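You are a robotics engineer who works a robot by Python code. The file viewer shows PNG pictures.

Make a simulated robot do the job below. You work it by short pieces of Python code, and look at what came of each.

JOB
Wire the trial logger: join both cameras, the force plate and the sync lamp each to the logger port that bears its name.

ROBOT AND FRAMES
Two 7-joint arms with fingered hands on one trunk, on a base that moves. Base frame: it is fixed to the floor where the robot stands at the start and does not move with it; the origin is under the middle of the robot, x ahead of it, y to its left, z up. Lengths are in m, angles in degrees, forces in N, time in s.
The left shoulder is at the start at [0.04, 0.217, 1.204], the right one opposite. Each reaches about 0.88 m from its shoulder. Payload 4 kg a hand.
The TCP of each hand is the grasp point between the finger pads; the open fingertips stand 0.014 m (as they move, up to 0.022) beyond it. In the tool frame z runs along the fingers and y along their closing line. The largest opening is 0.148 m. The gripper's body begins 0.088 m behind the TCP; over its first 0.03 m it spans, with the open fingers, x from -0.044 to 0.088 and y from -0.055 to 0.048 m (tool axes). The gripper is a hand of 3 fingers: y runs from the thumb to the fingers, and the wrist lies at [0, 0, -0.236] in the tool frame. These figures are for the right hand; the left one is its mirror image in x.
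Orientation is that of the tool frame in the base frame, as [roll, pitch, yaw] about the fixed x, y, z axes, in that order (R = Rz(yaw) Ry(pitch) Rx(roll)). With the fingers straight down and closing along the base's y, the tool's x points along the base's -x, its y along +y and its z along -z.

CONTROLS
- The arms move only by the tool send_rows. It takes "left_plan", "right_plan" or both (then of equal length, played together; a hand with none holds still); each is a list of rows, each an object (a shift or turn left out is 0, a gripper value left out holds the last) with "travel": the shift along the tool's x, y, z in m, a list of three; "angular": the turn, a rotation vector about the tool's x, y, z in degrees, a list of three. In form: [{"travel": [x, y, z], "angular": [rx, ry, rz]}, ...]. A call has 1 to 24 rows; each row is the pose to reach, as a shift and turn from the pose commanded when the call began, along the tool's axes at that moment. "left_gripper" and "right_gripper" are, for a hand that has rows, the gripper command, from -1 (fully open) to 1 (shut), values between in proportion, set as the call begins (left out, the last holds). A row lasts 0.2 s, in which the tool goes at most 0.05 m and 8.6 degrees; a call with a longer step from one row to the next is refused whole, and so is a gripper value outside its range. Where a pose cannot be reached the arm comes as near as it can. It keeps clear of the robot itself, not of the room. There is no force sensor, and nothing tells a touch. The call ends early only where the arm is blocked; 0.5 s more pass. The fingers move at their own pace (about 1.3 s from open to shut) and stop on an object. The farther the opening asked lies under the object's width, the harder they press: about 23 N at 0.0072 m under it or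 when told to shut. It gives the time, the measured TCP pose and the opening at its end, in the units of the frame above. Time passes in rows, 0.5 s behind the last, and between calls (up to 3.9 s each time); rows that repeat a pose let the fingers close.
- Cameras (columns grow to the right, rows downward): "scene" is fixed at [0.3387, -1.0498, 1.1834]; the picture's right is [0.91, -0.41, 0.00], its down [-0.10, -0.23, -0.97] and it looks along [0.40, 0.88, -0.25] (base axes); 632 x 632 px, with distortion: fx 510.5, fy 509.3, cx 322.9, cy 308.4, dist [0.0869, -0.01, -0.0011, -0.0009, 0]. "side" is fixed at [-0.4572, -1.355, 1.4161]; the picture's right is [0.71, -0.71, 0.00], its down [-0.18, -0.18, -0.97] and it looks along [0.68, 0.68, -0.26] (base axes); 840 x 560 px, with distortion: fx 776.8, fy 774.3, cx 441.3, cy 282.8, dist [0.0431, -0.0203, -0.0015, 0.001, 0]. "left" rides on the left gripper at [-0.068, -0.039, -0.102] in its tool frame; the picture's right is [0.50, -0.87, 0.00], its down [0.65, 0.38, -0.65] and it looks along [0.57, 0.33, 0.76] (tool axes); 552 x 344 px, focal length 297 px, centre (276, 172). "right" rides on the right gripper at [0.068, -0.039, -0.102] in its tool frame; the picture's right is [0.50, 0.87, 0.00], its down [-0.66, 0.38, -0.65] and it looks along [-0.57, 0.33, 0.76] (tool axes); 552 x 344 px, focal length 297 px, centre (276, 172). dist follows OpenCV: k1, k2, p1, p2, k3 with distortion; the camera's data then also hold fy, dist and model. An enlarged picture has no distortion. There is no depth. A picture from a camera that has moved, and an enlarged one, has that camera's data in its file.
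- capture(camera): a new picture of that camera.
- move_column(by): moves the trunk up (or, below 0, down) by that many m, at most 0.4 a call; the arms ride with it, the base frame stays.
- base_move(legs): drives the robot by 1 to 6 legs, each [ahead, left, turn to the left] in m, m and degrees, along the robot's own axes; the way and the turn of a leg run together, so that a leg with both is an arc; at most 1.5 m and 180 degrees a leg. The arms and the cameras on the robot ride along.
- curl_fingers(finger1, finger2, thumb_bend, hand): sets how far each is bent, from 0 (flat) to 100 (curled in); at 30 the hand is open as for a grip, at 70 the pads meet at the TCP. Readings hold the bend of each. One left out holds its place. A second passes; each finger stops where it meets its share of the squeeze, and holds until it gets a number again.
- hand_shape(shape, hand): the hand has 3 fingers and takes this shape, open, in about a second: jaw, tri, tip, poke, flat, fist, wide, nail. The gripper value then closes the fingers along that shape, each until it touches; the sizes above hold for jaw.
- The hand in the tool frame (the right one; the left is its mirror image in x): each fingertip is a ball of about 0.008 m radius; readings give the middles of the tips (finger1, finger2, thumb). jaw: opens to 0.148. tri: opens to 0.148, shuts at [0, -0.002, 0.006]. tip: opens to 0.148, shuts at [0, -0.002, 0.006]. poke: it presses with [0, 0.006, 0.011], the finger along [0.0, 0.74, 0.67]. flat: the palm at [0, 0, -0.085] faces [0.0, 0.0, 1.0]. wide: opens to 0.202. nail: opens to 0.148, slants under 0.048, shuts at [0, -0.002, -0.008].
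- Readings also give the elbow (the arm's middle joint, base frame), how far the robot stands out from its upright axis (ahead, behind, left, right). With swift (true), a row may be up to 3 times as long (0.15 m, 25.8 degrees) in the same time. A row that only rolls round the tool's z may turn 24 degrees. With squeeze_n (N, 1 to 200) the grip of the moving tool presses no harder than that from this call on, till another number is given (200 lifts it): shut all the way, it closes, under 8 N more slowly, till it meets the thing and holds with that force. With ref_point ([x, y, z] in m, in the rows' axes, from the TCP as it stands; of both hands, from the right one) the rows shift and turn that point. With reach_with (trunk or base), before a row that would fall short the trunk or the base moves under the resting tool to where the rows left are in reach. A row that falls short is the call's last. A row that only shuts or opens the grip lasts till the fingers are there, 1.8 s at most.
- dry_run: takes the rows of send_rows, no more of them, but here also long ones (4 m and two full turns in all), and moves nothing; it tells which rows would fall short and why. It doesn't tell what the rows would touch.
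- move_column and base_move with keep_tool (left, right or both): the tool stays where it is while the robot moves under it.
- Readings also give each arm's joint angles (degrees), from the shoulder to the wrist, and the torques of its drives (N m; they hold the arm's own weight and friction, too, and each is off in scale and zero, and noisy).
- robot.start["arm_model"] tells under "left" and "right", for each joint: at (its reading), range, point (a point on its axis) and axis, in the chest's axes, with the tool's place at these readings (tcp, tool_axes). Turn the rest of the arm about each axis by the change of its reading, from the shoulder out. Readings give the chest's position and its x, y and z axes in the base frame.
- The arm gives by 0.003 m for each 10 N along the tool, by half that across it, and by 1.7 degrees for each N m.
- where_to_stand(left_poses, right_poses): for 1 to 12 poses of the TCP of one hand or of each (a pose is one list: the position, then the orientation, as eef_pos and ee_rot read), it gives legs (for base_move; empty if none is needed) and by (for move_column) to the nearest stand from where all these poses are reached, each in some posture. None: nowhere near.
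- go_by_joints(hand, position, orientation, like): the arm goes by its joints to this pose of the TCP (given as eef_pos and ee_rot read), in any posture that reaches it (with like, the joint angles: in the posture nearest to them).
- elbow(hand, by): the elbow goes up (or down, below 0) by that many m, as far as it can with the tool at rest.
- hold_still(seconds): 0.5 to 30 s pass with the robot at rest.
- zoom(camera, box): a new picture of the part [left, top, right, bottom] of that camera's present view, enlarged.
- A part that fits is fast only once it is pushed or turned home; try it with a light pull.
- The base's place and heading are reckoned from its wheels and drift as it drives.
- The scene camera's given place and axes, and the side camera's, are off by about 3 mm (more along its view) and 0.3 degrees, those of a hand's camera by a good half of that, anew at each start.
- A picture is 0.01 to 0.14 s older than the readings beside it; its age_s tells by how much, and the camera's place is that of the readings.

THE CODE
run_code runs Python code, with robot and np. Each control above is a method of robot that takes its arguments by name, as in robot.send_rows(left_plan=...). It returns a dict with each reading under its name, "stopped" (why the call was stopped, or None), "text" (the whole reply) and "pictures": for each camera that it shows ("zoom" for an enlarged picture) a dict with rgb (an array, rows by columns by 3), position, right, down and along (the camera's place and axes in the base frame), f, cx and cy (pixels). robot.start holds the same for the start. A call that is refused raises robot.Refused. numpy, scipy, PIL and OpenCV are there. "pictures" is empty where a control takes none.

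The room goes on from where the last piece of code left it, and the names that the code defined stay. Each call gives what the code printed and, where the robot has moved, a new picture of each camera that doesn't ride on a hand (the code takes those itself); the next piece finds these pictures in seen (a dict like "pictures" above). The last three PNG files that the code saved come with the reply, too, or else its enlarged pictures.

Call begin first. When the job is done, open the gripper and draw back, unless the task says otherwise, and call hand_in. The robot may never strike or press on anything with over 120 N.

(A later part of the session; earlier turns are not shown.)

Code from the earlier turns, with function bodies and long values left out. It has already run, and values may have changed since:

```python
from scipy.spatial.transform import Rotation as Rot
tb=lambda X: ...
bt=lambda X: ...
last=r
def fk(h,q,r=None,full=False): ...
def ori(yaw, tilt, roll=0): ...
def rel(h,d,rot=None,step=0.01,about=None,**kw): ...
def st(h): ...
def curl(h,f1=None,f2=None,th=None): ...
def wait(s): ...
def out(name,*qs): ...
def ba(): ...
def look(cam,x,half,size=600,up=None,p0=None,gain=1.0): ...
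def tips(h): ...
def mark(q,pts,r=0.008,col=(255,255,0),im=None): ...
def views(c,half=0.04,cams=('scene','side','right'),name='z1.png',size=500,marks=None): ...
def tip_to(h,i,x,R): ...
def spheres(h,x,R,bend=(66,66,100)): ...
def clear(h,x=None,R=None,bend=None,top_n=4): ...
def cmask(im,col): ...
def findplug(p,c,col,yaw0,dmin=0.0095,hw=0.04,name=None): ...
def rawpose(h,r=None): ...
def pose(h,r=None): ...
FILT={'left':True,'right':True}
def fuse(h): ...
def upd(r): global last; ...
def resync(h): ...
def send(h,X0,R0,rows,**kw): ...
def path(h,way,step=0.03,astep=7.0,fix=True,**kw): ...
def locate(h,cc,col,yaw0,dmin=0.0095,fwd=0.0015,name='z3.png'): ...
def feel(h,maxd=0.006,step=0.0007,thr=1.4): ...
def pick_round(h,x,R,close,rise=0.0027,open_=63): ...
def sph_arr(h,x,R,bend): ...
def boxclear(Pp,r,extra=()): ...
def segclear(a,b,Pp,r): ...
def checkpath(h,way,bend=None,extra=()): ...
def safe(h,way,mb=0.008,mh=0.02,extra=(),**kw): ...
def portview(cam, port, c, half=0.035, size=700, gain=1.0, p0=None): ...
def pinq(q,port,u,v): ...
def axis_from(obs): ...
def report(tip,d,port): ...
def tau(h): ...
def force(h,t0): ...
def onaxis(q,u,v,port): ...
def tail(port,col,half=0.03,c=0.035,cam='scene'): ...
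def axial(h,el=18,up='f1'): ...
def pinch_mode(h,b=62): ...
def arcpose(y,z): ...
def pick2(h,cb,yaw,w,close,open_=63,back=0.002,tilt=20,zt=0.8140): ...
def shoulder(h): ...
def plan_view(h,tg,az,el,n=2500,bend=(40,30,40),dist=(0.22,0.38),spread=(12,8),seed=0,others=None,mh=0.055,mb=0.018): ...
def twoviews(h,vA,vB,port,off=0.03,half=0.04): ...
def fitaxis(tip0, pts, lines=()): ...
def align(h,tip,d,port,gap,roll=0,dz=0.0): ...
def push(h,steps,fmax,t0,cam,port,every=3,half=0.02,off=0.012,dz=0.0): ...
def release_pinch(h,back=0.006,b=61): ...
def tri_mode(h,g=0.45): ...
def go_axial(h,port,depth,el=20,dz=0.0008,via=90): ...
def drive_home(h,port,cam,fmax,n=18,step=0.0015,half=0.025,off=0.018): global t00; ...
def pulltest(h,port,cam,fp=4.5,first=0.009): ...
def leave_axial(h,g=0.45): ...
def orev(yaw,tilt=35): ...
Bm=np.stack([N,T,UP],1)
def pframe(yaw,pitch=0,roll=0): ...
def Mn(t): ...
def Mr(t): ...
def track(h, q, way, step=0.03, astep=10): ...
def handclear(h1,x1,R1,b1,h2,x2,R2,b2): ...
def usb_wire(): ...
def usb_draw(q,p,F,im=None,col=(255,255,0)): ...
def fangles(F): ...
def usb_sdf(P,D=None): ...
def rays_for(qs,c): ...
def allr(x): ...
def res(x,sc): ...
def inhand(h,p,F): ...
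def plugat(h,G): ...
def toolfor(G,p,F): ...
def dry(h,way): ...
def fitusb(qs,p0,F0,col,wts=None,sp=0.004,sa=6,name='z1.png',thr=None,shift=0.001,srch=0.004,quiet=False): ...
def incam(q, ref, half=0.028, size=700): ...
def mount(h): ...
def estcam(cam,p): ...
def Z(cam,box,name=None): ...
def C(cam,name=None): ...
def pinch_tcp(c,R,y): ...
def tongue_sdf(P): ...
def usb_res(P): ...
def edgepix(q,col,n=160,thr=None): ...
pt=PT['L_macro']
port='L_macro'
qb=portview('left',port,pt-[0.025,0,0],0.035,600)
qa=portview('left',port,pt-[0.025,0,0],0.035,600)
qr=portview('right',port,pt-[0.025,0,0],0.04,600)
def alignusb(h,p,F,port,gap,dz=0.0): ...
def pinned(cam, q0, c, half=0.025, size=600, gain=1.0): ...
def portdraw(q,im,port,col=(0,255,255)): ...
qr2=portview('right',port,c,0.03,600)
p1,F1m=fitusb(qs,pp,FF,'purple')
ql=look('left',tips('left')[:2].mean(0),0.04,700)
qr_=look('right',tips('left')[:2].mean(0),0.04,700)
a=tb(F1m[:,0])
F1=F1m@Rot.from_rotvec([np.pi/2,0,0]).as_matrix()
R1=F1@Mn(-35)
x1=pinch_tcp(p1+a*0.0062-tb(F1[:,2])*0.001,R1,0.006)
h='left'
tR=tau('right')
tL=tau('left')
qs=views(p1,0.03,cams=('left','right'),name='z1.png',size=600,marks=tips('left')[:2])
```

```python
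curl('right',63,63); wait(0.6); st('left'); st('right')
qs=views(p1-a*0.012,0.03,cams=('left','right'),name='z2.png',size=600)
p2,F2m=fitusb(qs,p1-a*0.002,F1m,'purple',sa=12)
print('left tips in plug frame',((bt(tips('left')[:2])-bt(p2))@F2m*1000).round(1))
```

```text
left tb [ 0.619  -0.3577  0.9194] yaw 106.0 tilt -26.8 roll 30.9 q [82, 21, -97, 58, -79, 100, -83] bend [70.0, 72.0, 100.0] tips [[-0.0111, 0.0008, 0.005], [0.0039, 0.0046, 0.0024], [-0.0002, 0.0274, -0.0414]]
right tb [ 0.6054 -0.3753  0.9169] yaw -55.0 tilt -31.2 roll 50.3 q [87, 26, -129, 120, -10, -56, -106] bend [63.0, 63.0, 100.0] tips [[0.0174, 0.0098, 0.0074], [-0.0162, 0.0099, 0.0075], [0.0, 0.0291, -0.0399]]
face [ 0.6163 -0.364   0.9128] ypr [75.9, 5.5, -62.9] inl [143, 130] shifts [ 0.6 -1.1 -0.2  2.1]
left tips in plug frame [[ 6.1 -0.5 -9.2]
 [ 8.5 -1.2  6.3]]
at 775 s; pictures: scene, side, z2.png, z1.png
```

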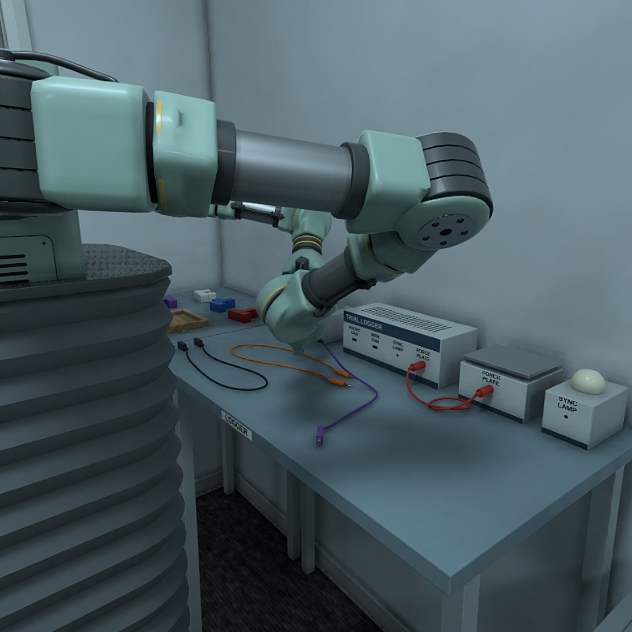

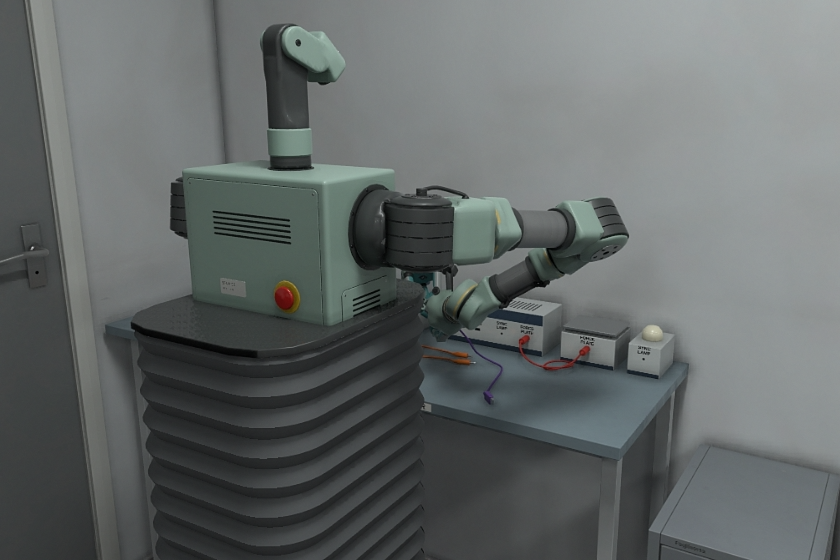

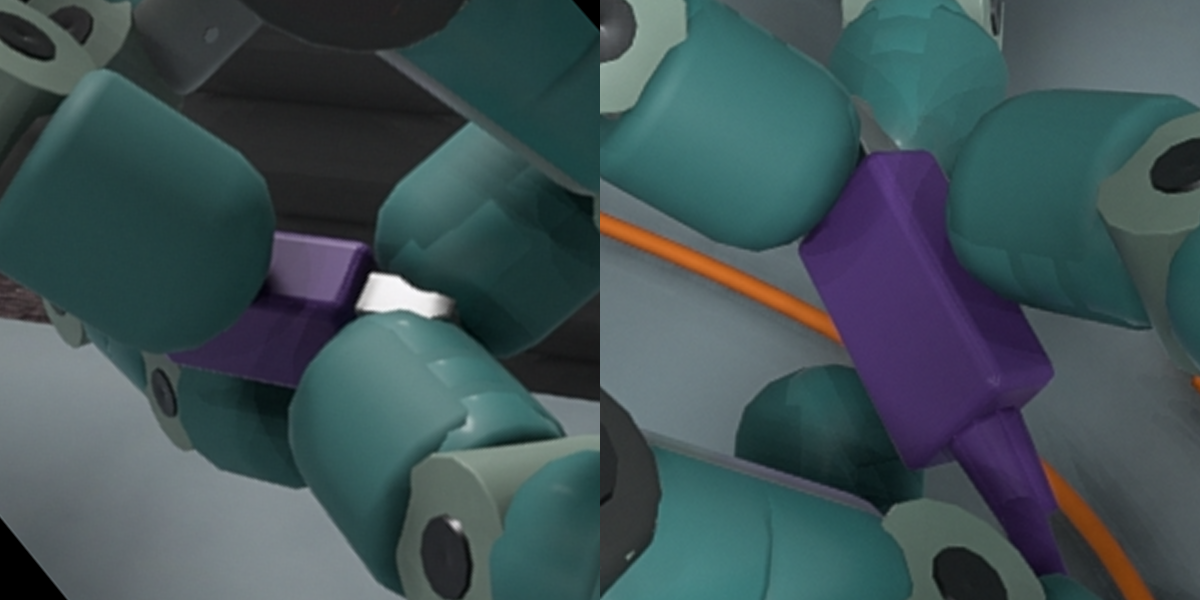

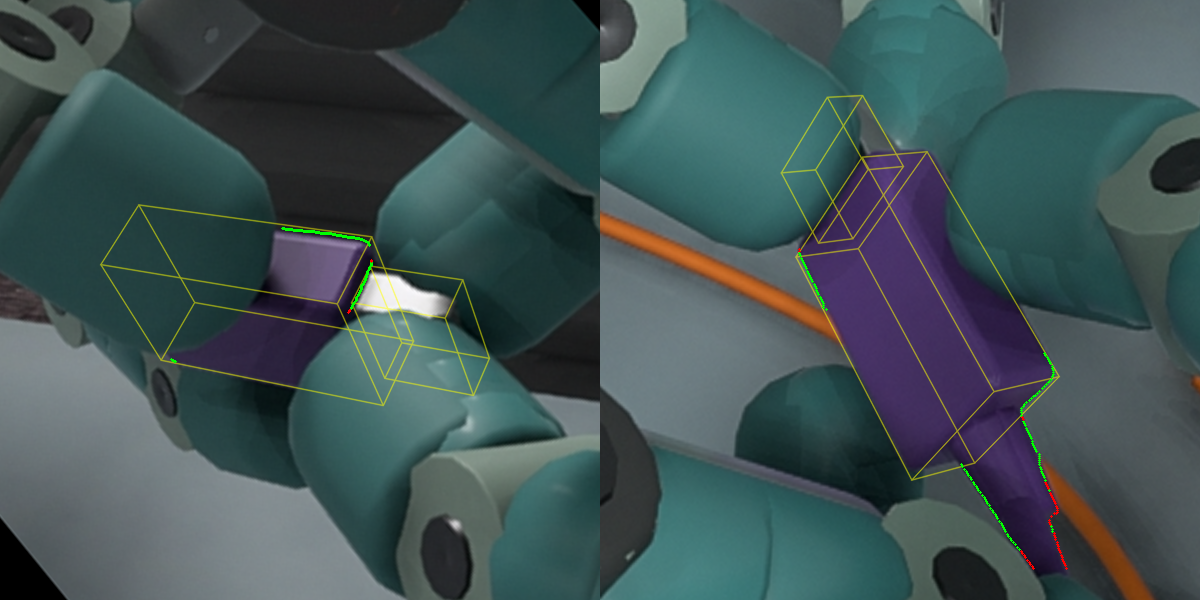

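```python
q=qs[1]; pr=p2-tb(q['right']*(-0.0002)+q['down']*0.0021)*0.7
curl('right',60.5,60.5)
F2=F2m; a=tb(F2[:,0]); R2=F2@Mr(72); x2=pinch_tcp(pr-a*0.0225,R2,0.0092)
X,R=pose('right'); print(tb(X),x2,np.degrees(Rot.from_matrix(R.T@R2).as_rotvec()))
FILT['right']=True
path('right',[(x2,R2)],step=0.003,astep=3); st('right'); st('left')
qs=views(p2-a*0.016,0.032,cams=('left','right'),name='z2.png',size=600)
p2,F2m=fitusb(qs,p2,F2m,'purple',sa=8)
print('right tips in plug frame',((bt(tips('right'))-bt(p2))@F2m*1000).round(1)); print('axis in tool',pose('right')[1].T@F2m[:,0])
```

```text
[ 0.6054 -0.3753  0.9169] [ 0.6018 -0.3858  0.916 ] [18.8581 10.9192 -8.7051]
right tb [ 0.6022 -0.3859  0.9161] yaw -31.5 tilt -27.3 roll 62.5 q [74, 33, -124, 106, -64, -47, -86] bend [60.0, 60.0, 100.0] tips [[0.023, 0.0133, 0.0057], [-0.0226, 0.0129, 0.0062], [-0.0001, 0.029, -0.039]]
left tb [ 0.619  -0.3577  0.9194] yaw 106.0 tilt -26.8 roll 30.9 q [82, 21, -97, 58, -79, 100, -83] bend [70.0, 72.0, 100.0] tips [[-0.0116, -0.0002, 0.0039], [0.0043, 0.0029, 0.0027], [-0.0002, 0.0274, -0.0414]]
face [ 0.6164 -0.3649  0.9138] ypr [76.8, 7.0, -60.4] inl [206, 190] shifts [-0.  -1.6 -0.1  1.5]
right tips in plug frame [[-21.9 -23.6  -2.9]
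 [-22.   22.   -4.8]
 [-69.6  -1.3  -3.9]]
axis in tool [ 0.0166 -0.3328  0.9428]
at 779 s; pictures: scene, side, z2.png, z1.png
```

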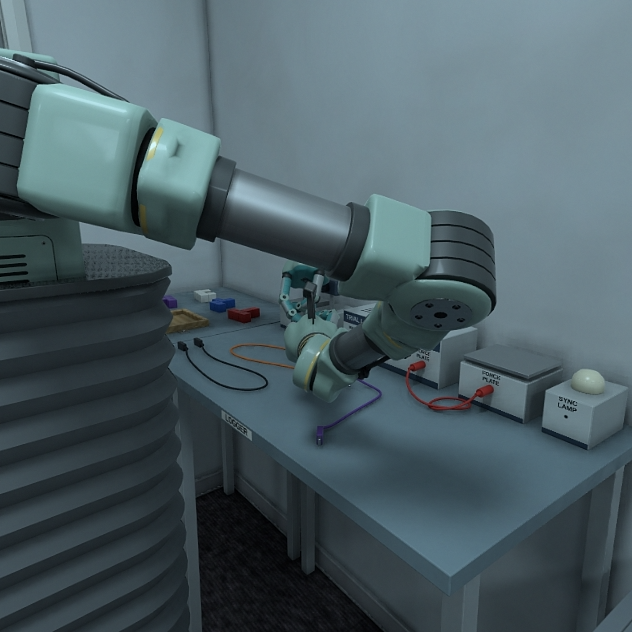

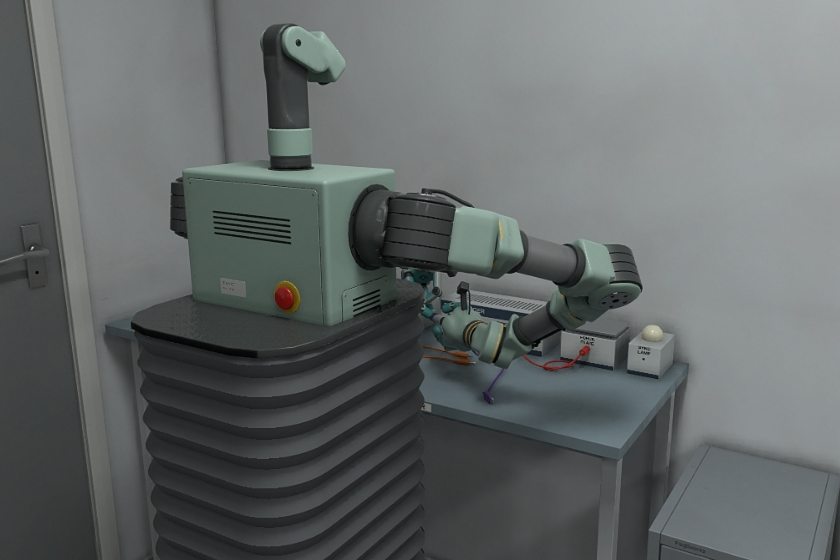

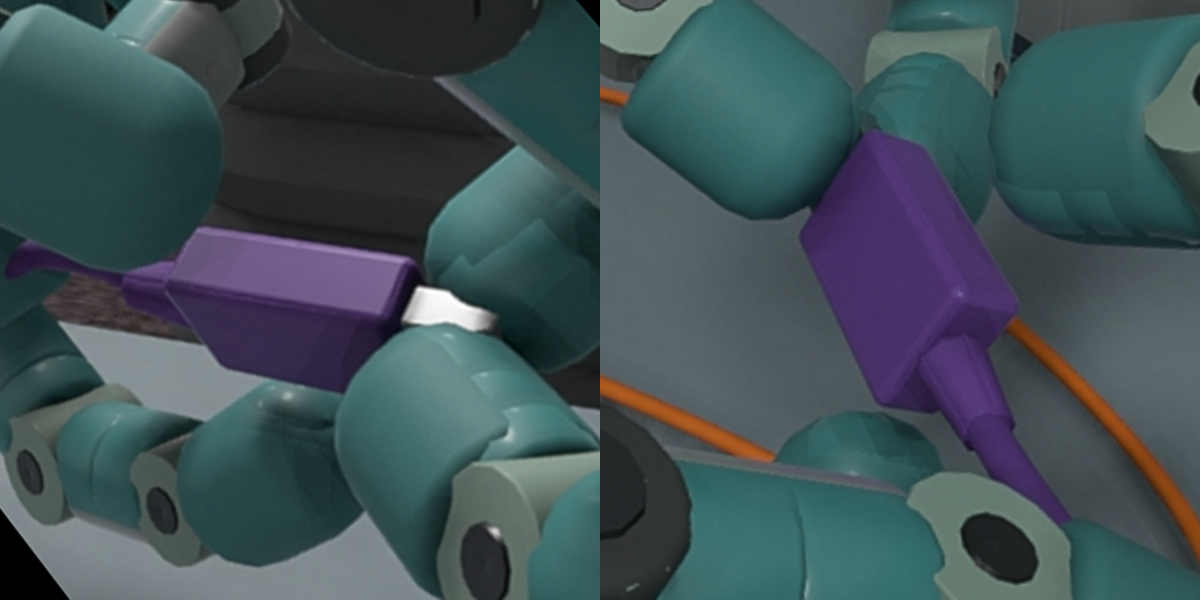

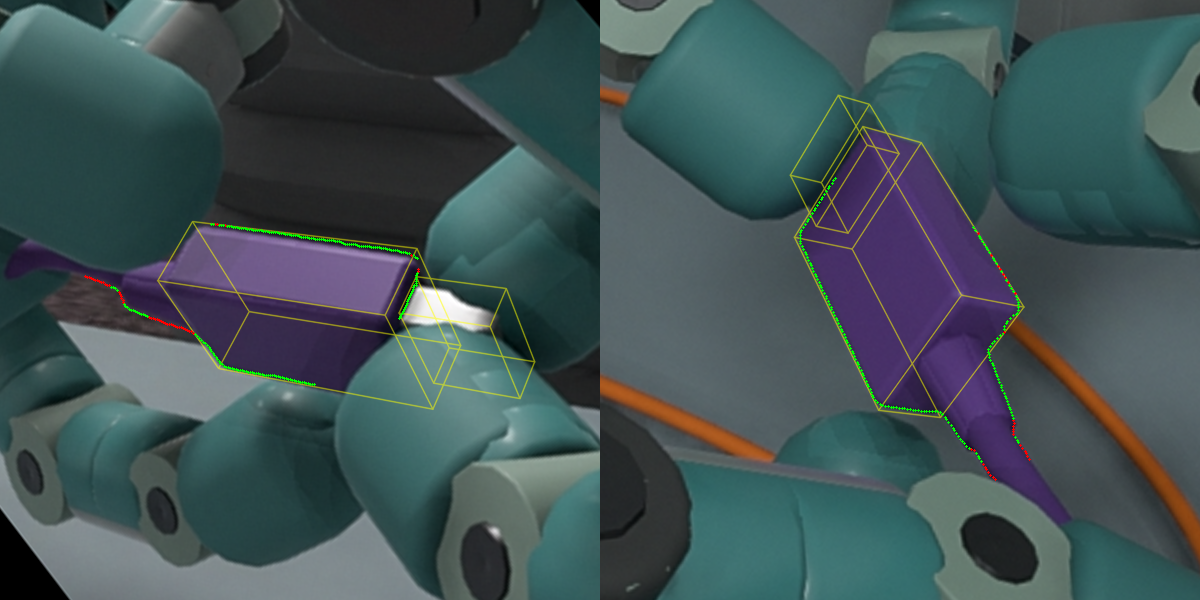

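```python
rel('right',-tb(F2m[:,0])*0.001); FILT['right']=False
curl('right',70,70); wait(1.0); st('right'); st('left')
print('right tips in plug frame',((bt(tips('right'))-bt(p2))@F2m*1000).round(1))
qs=views(p2-a*0.016,0.032,cams=('left','right'),name='z2.png',size=600)
```

```text
right tb [ 0.602  -0.3869  0.916 ] yaw -31.5 tilt -27.3 roll 62.5 q [74, 34, -124, 106, -64, -47, -86] bend [65.0, 65.0, 100.0] tips [[0.0149, 0.0054, 0.009], [-0.0142, 0.006, 0.0088], [0.0007, 0.0288, -0.0394]]
left tb [ 0.619  -0.3577  0.9194] yaw 106.0 tilt -26.8 roll 30.9 q [82, 21, -97, 58, -79, 100, -83] bend [70.0, 72.0, 100.0] tips [[-0.0103, 0.0007, 0.0041], [0.0041, 0.0029, 0.002], [-0.0002, 0.0274, -0.0414]]
right tips in plug frame [[-17.3 -15.1   3.1]
 [-18.2  13.9   1.2]
 [-70.9  -2.1  -3.5]]
at 782 s; pictures: scene, side, z2.png
```

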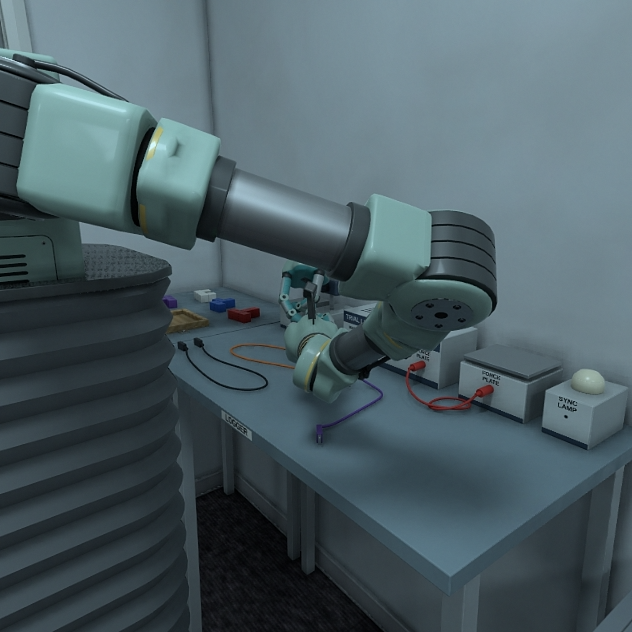

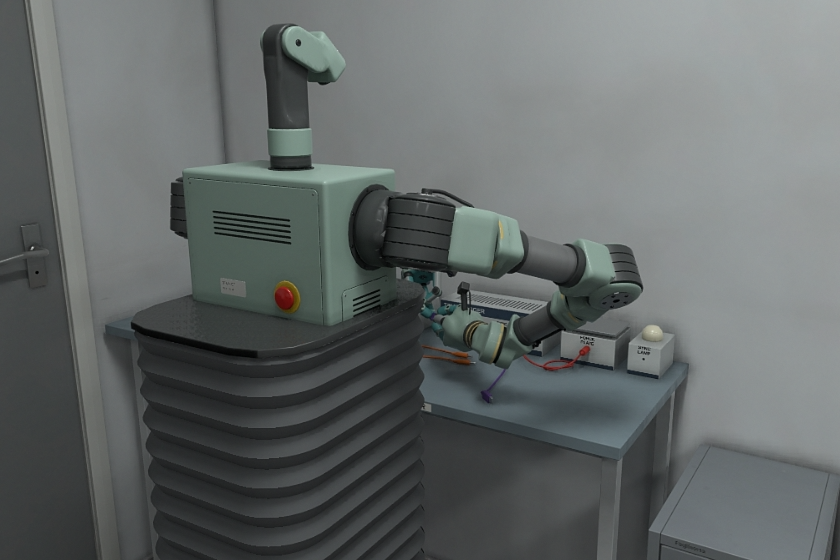

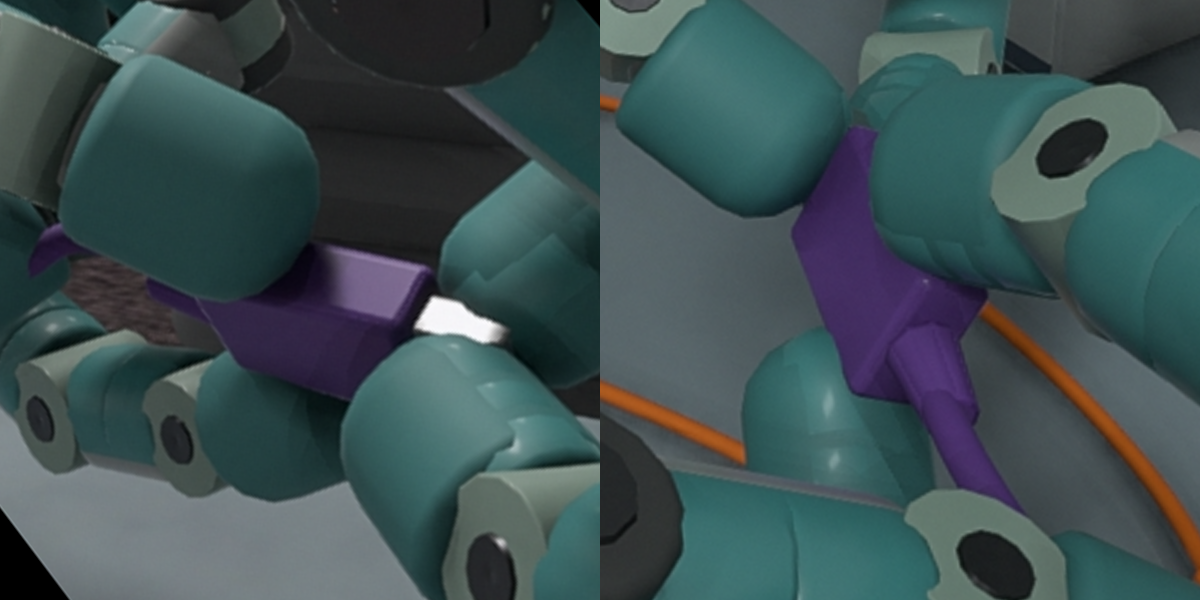

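```python
curl('left',61,61); wait(0.5)
FILT['right']=FILT['left']=True
Rl=pose('left')[1]
rel('left',-tb(Rl[:,2])*0.012+a*0.012,step=0.006); rel('left',-tb(Rl[:,2])*0.01+a*0.012,step=0.01)
qs=views(p2-a*0.012,0.03,cams=('left','right'),name='z2.png',size=600)
p2,F2m=fitusb(qs,p2+a*0.002,Rot.from_rotvec(F2m[:,1]*np.radians(6)).as_matrix()@F2m,'purple',sa=10); st('right')
print('right tips in plug frame',((bt(tips('right'))-bt(p2))@F2m*1000).round(1)); print('axis in tool',pose('right')[1].T@F2m[:,0],pose('right')[1].T@F2m[:,1])
```

```text
face [ 0.6147 -0.3597  0.9155] ypr [83.1, 9.3, -64.4] inl [190, 100] shifts [ 0.6 -0.5  0.8  0.7]
right tb [ 0.602  -0.3869  0.916 ] yaw -31.5 tilt -27.3 roll 62.5 q [74, 34, -124, 106, -64, -47, -85] bend [65.0, 65.0, 100.0] tips [[0.0142, 0.0047, 0.0086], [-0.0142, 0.006, 0.0088], [0.0007, 0.0288, -0.0394]]
right tips in plug frame [[-22.3 -14.6   2.5]
 [-22.9  13.8   1.5]
 [-76.1  -1.4   2.1]]
axis in tool [ 0.0044 -0.4394  0.8983] [-0.9999  0.0066  0.0081]
at 786 s; pictures: scene, side, z2.png, z1.png
```

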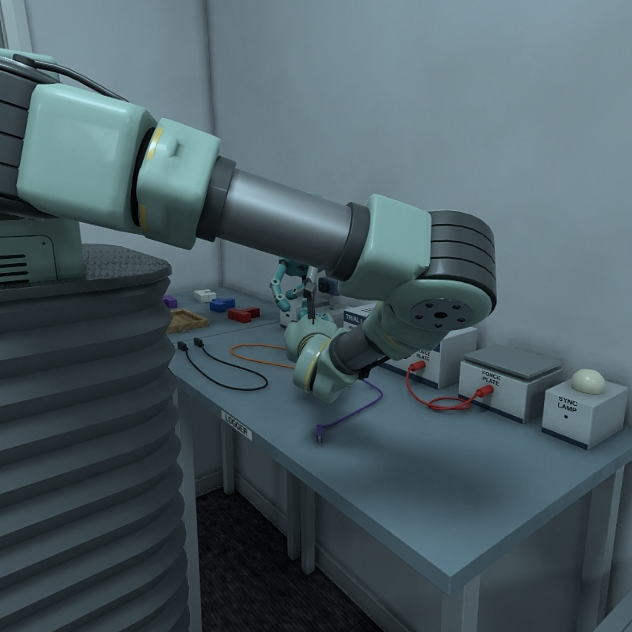

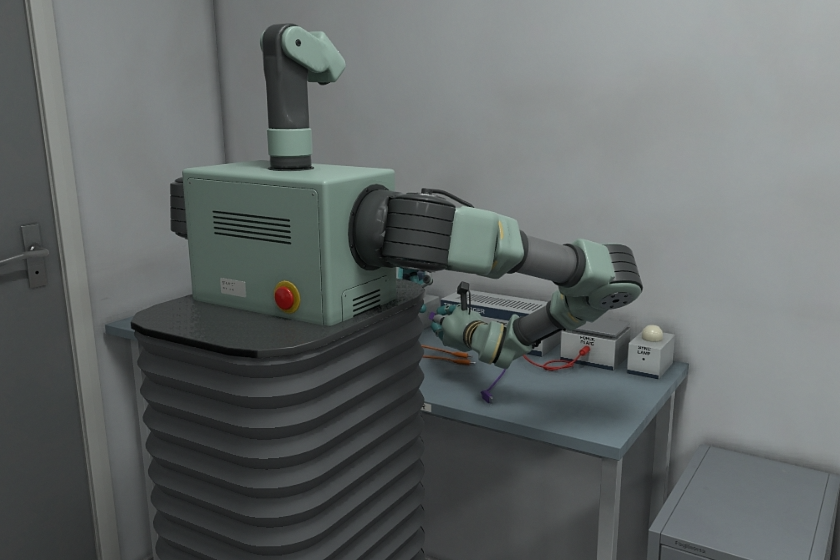

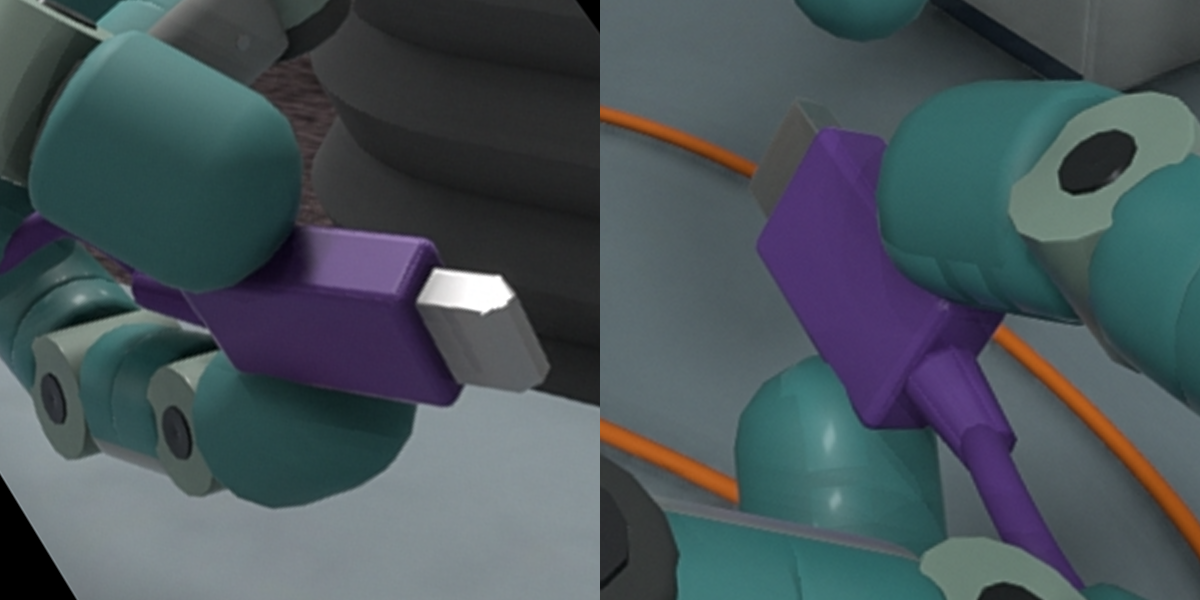

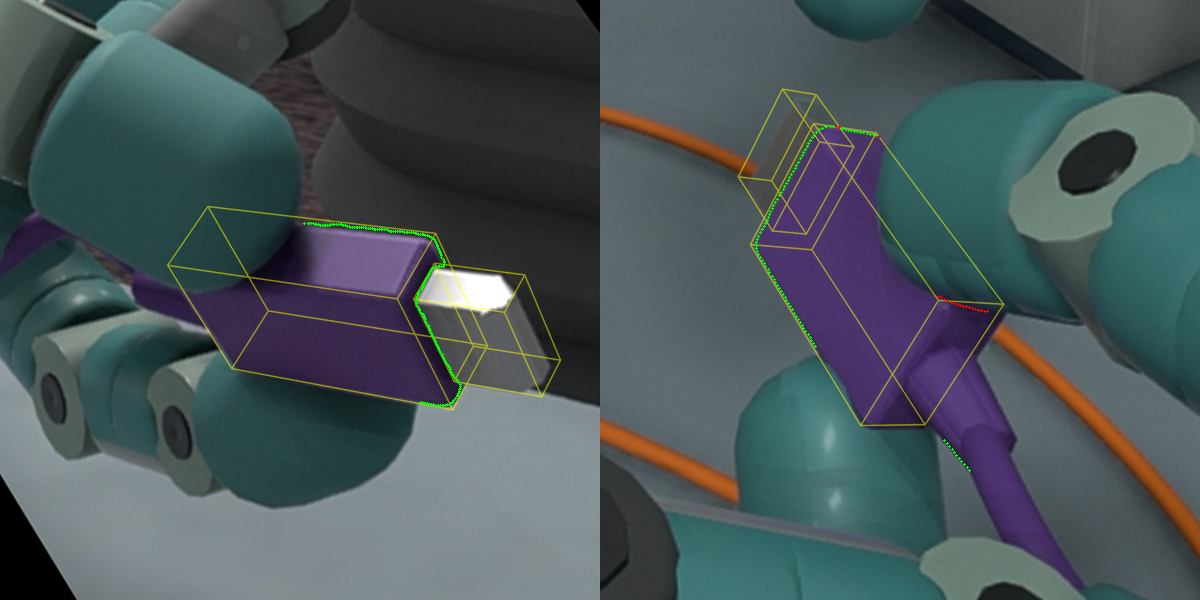

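```python
a=tb(F2m[:,0]); u=tb(F2m[:,2]); F1=F2m@Rot.from_rotvec([np.pi/2,0,0]).as_matrix(); R1=F1@Mn(-35)
xs=tip_to('left',1,p2+a*0.0055+u*0.016,R1)
path('left',[(xs+a*0.015,R1),(xs,R1)],step=0.008)
print('left tips in plug frame',((bt(tips('left')[:2])-bt(p2))@F2m*1000).round(1))
rel('left',-u*0.0105,step=0.002)
qs=views(p2-a*0.008,0.03,cams=('left','right'),name='z2.png',size=600)
rel('left',u*0.0105,step=0.004); rel('left',a*0.02-tb(R1[:,2])*0.015,step=0.01)
qs=views(p2-a*0.012,0.03,cams=('left','right'),name='z3.png',size=600)
pv=p2-a*0.0226; Rn=Rot.from_rotvec(F2m[:,1]*np.radians(7)).as_matrix()
p3,F3=fitusb(qs,pv+tb(Rn@F2m[:,0])*0.0226,Rn@F2m,'purple',sa=10); st('right')
print('right tips in plug frame',((bt(tips('right'))-bt(p3))@F3*1000).round(1)); print('axis in tool',pose('right')[1].T@F3[:,0],pose('right')[1].T@F3[:,1])
```

```text
left tips in plug frame [[  5.7  -0.5 -26.4]
 [  5.6   0.2  16.2]]
face [ 0.6158 -0.36    0.9162] ypr [83.2, 9.4, -65.9] inl [248, 106] shifts [ 1.4 -0.1  1.6  0.1]
right tb [ 0.6022 -0.3867  0.916 ] yaw -31.4 tilt -27.3 roll 62.5 q [74, 34, -124, 106, -64, -47, -85] bend [65.0, 65.0, 100.0] tips [[0.0142, 0.0047, 0.0086], [-0.0147, 0.0062, 0.0088], [0.0007, 0.0288, -0.0394]]
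right tips in plug frame [[-22.  -13.6   2.7]
 [-22.6  15.3   2.3]
 [-75.8  -0.4   2.7]]
axis in tool [ 0.0047 -0.4407  0.8976] [-0.9994  0.0286  0.0193]
at 793 s; pictures: scene, side, z2.png, z3.png, z1.png
```

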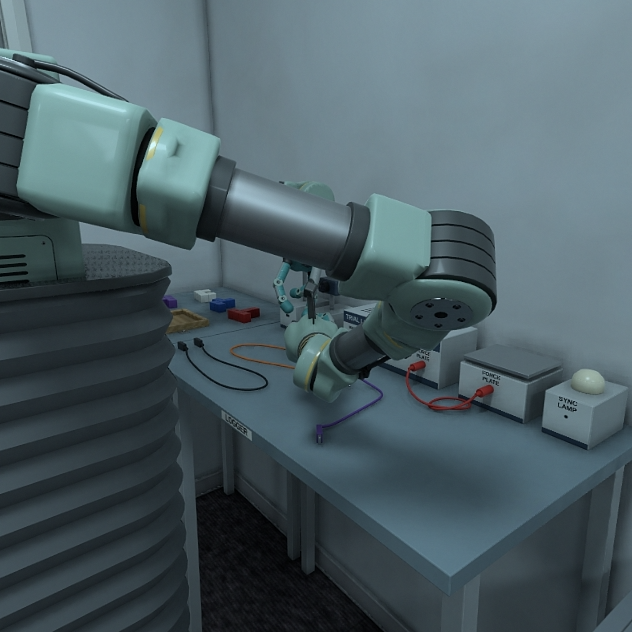

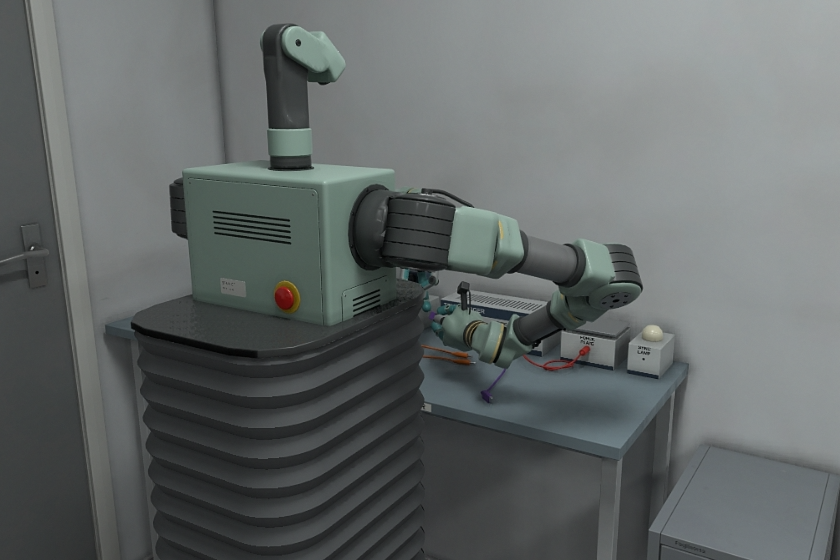

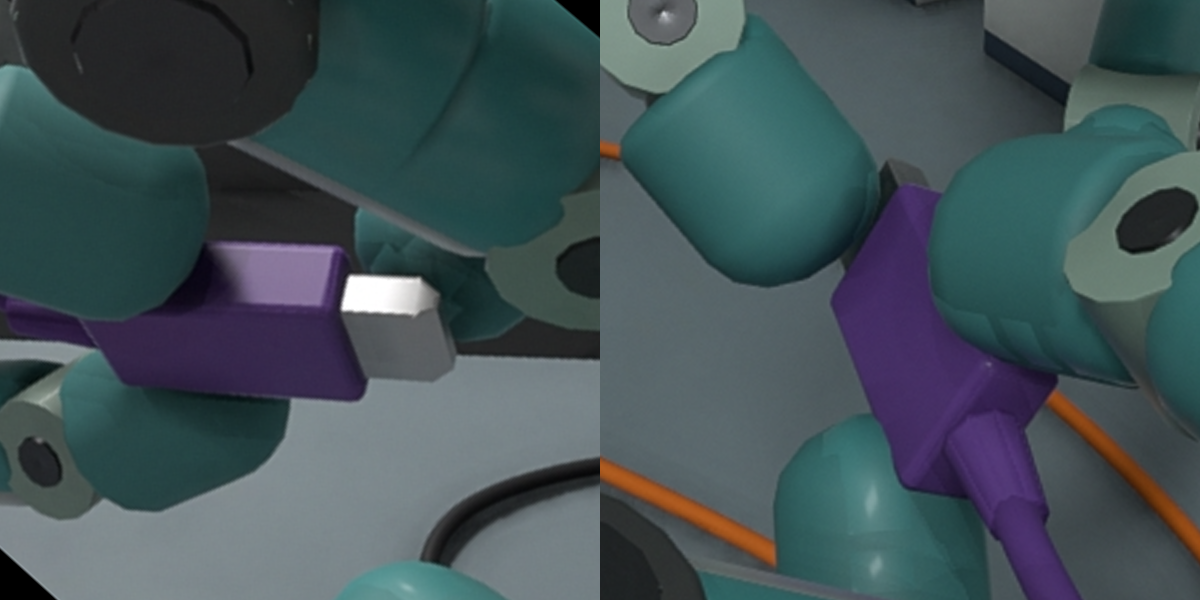

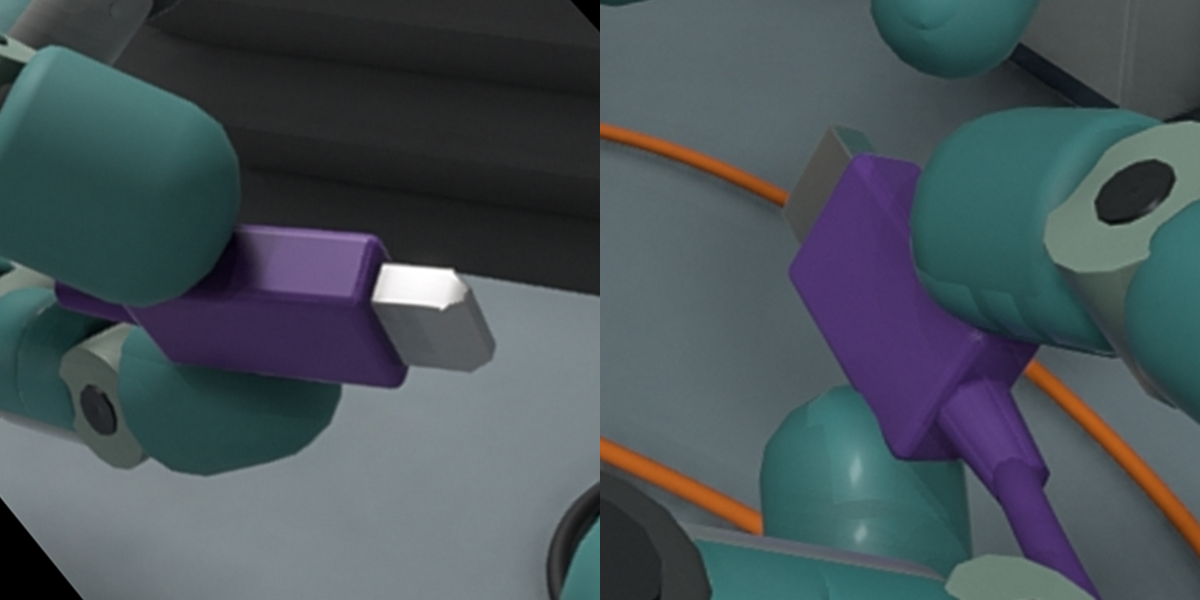

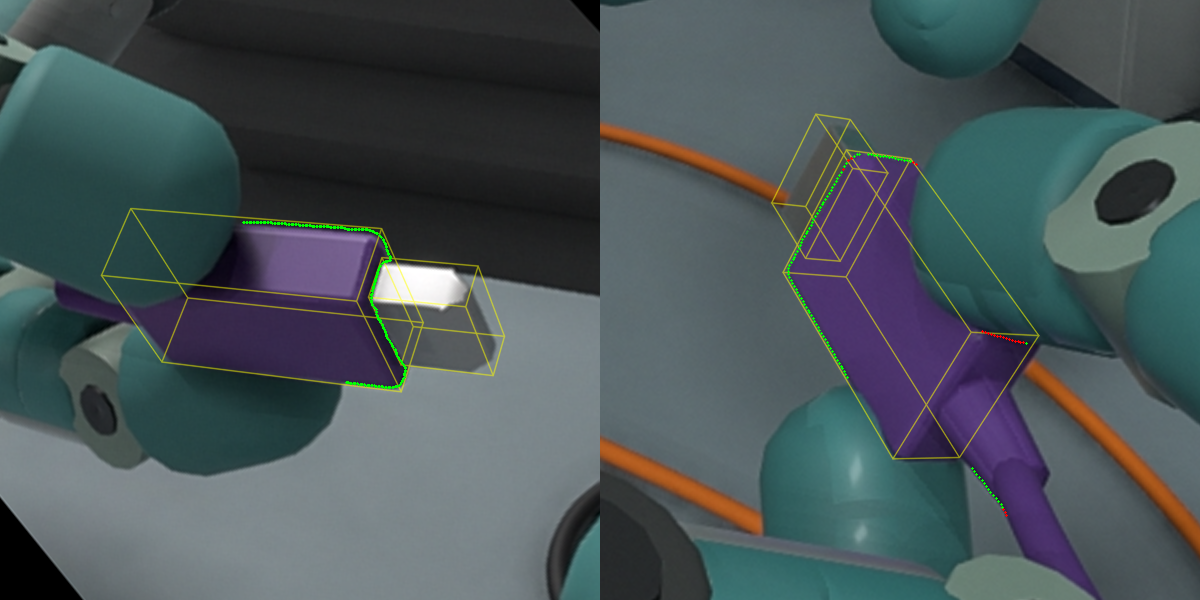

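```python
GR=inhand('right',p3-tb(qs[1]['right']*0.0012+qs[1]['down']*0.0003),F3); print(GR[0])
xl=tb(pose('left')[0])
safe('left',[(xl+[0,0.04,0.04],pose('left')[1]),([0.60,-0.14,1.0],ori(105,-15))],mh=0.01)
xa,Ra=toolfor(GR,[0.66,-0.35,0.91],pframe(40,0,-25)); xb,Rb=toolfor(GR,pt+[-0.06,0,0.03],pframe(0,0,0)); xc,Rc=toolfor(GR,pt+[-0.025,0,0],pframe(0,0,0))
safe('right',[(xa,Ra),(xb,Rb)],step=0.015,astep=5); e=tb(np.array(last['right_elbow'])); print(e)
if e[2]<1.11: upd(robot.elbow(hand='right',by=1.14-e[2]))
safe('right',[(xc,Rc)],step=0.012); st('right')
curl('left',40,30,40); wait(1.0)
tg=[pt,pt-[0.02,0,0],pt-[0.035,0,0]]
vA=plan_view('left',tg,-75,-20); vB=plan_view('left',tg,-60,-55)
safe('left',[([0.66,-0.16,1.03],ori(180,0)),vB[:2]]); qb=portview('left',port,pt-[0.035,0,0],0.04,600)
safe('left',[(vA[0]+[-0.02,0.0,0.07],vA[1]),vA[:2]]); qa=portview('left',port,pt-[0.025,0,0],0.035,600)
qr=portview('right',port,pt-[0.025,0,0],0.04,600); qsn=portview('scene',port,pt-[0.025,0,0],0.035,600,gain=1.4)
pp,FF=plugat('right',GR)
out('z2.png',qa,qb,qsn)
p3,F3=fitusb([qa,qb,qr],pp,FF,'purple',shift=0.0005); print((p3-pt)*1000)
```

```text
[ 0.0005 -0.0033  0.03  ]
[ 0.427  -0.6023  0.9769]
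right tb [ 0.7271 -0.324   0.8505] yaw 176.3 tilt -63.9 roll -2.0 q [78, -6, -123, 79, 42, -92, -30] bend [65.0, 65.0, 100.0] tips [[0.0142, 0.0047, 0.0086], [-0.0141, 0.0057, 0.009], [0.0007, 0.0288, -0.0394]]
view [-75.936, -20.687, 0.331, 27.458, 0.02, 0.095, 0.021, 0.006] [ 0.7022 -0.1395  0.9027] -143 [ 83.  43. -96.  64. -86.  80.  28.]
view [-59.03, -55.076, 0.278, 13.141, 0.026, 0.059, 0.022, 0.01] [ 0.7544 -0.2542  0.9867] -102 [  93.   25.  -94.   66. -112.   90.   91.]
left port seen 13.2 5.4 shift mm [ 0.273  -0.6257  0.4884]
left port seen 13.0 5.5 shift mm [ 0.7414 -0.4495  1.7238]
right port seen 13.4 5.8 shift mm [-0.6654  0.503  -0.5629]
scene port seen 13.5 5.8 shift mm [-0.0443  0.0544  0.0321]
face [ 0.7546 -0.3233  0.8419] ypr [-0.8, 4.1, -0.1] inl [260, 168, 129] shifts [ 0.4 -0.3  0.3 -0.1  0.  -0.2]
[-26.0916   0.8808   1.7136]
at 819 s; pictures: scene, side, z2.png, z1.png
```

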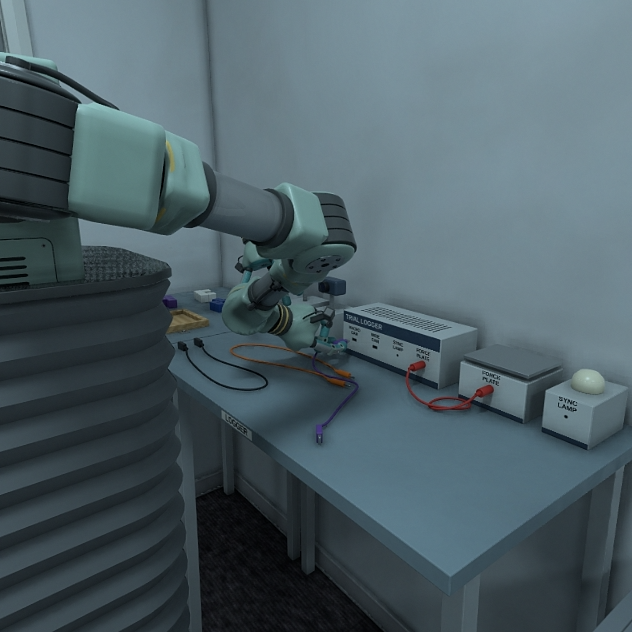

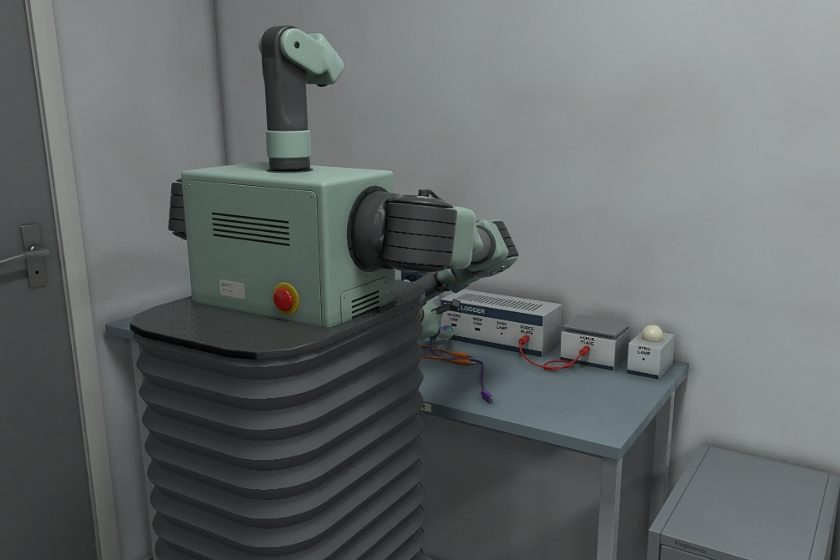

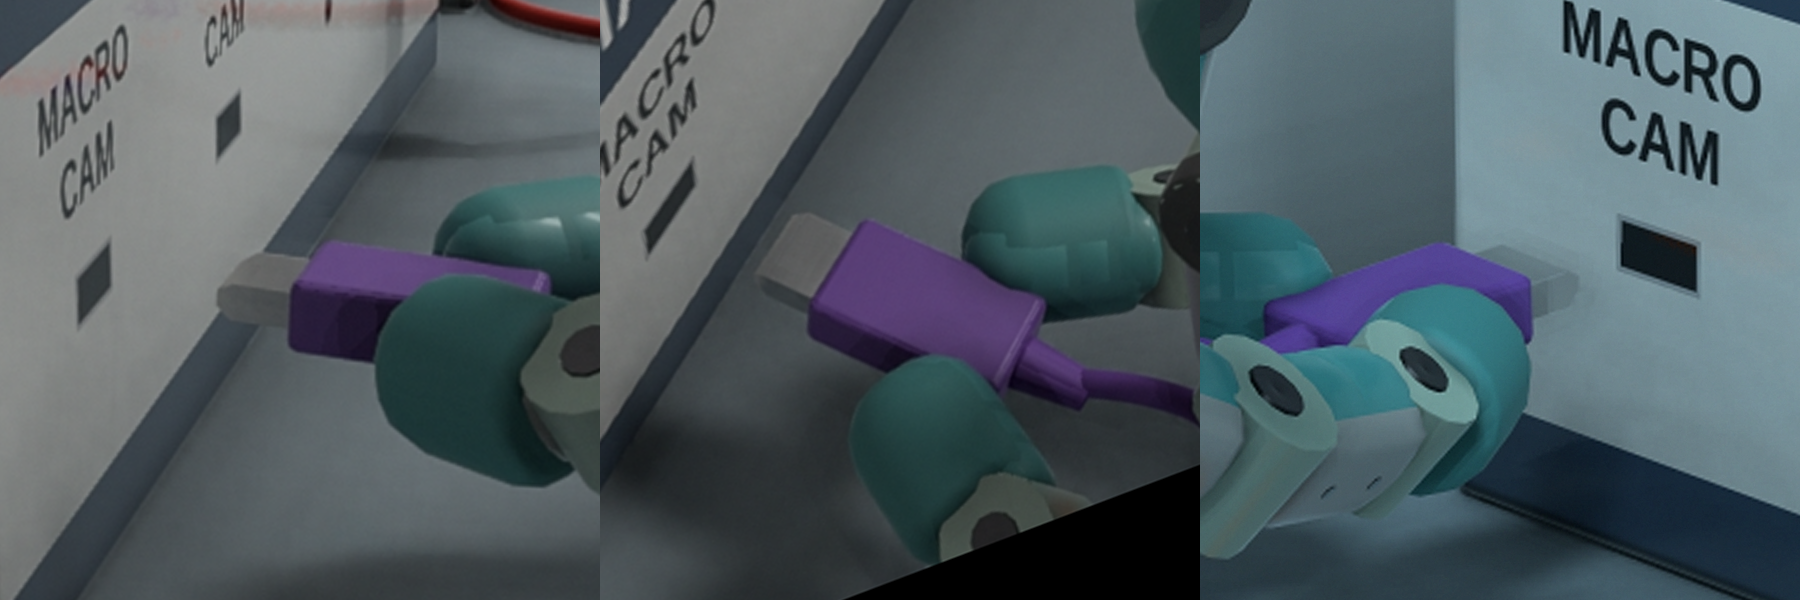

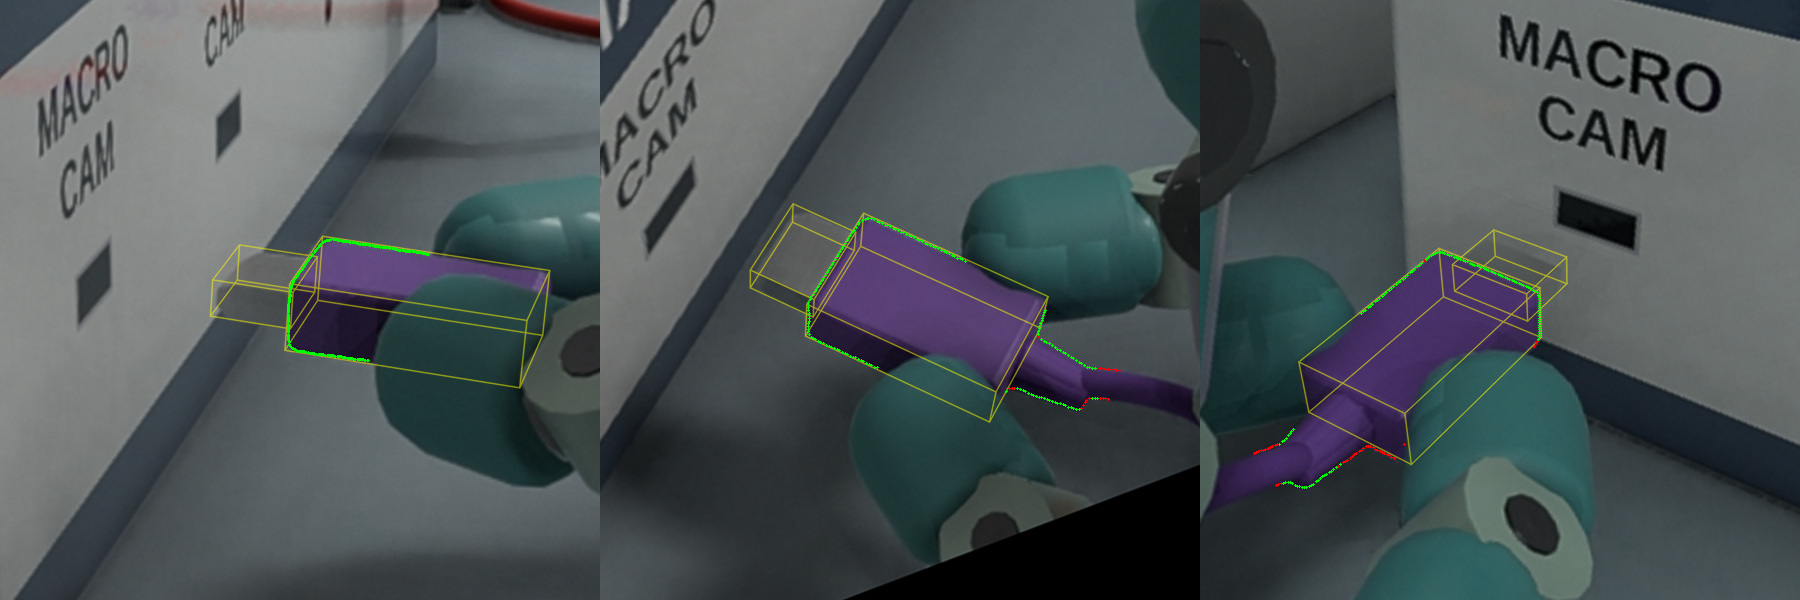

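```python
alignusb('right',p3,F3,port,0.012,dz=0.0004)
c=pt-[0.012,0,0]
qa2=pinned('left',qa,c); qs2=pinned('scene',qsn,c,gain=1.4); qr2=portview('right',port,c,0.028,600)
p4,F4=fitusb([qa2,qs2,qr2],pt-[0.012,0,0],Bm,'purple',shift=0.0003,srch=0.0024); print((p4-pt)*1000)
c=pt-[0.055,0,0]
views(c,0.055,cams=('left','scene','right'),name='z2.png',size=600,marks=tips('right'))
print((tips('right')-p4)*1000)
```

```text
right port seen 13.4 5.7 shift mm [-0.9713  0.3908 -0.8087]
face [ 0.7683 -0.3244  0.8404] ypr [0.5, -0.2, 0.8] inl [219, 228, 122] shifts [ 0.1 -0.   0.1  0.1 -0.  -0.1]
[-12.3719  -0.1707   0.2217]
[[-21.2611 -14.5362   1.7706]
 [-21.8959  13.7772   1.7857]
 [-75.0975  -2.0785   5.4459]]
at 820 s; pictures: scene, side, z1.png, z2.png
```

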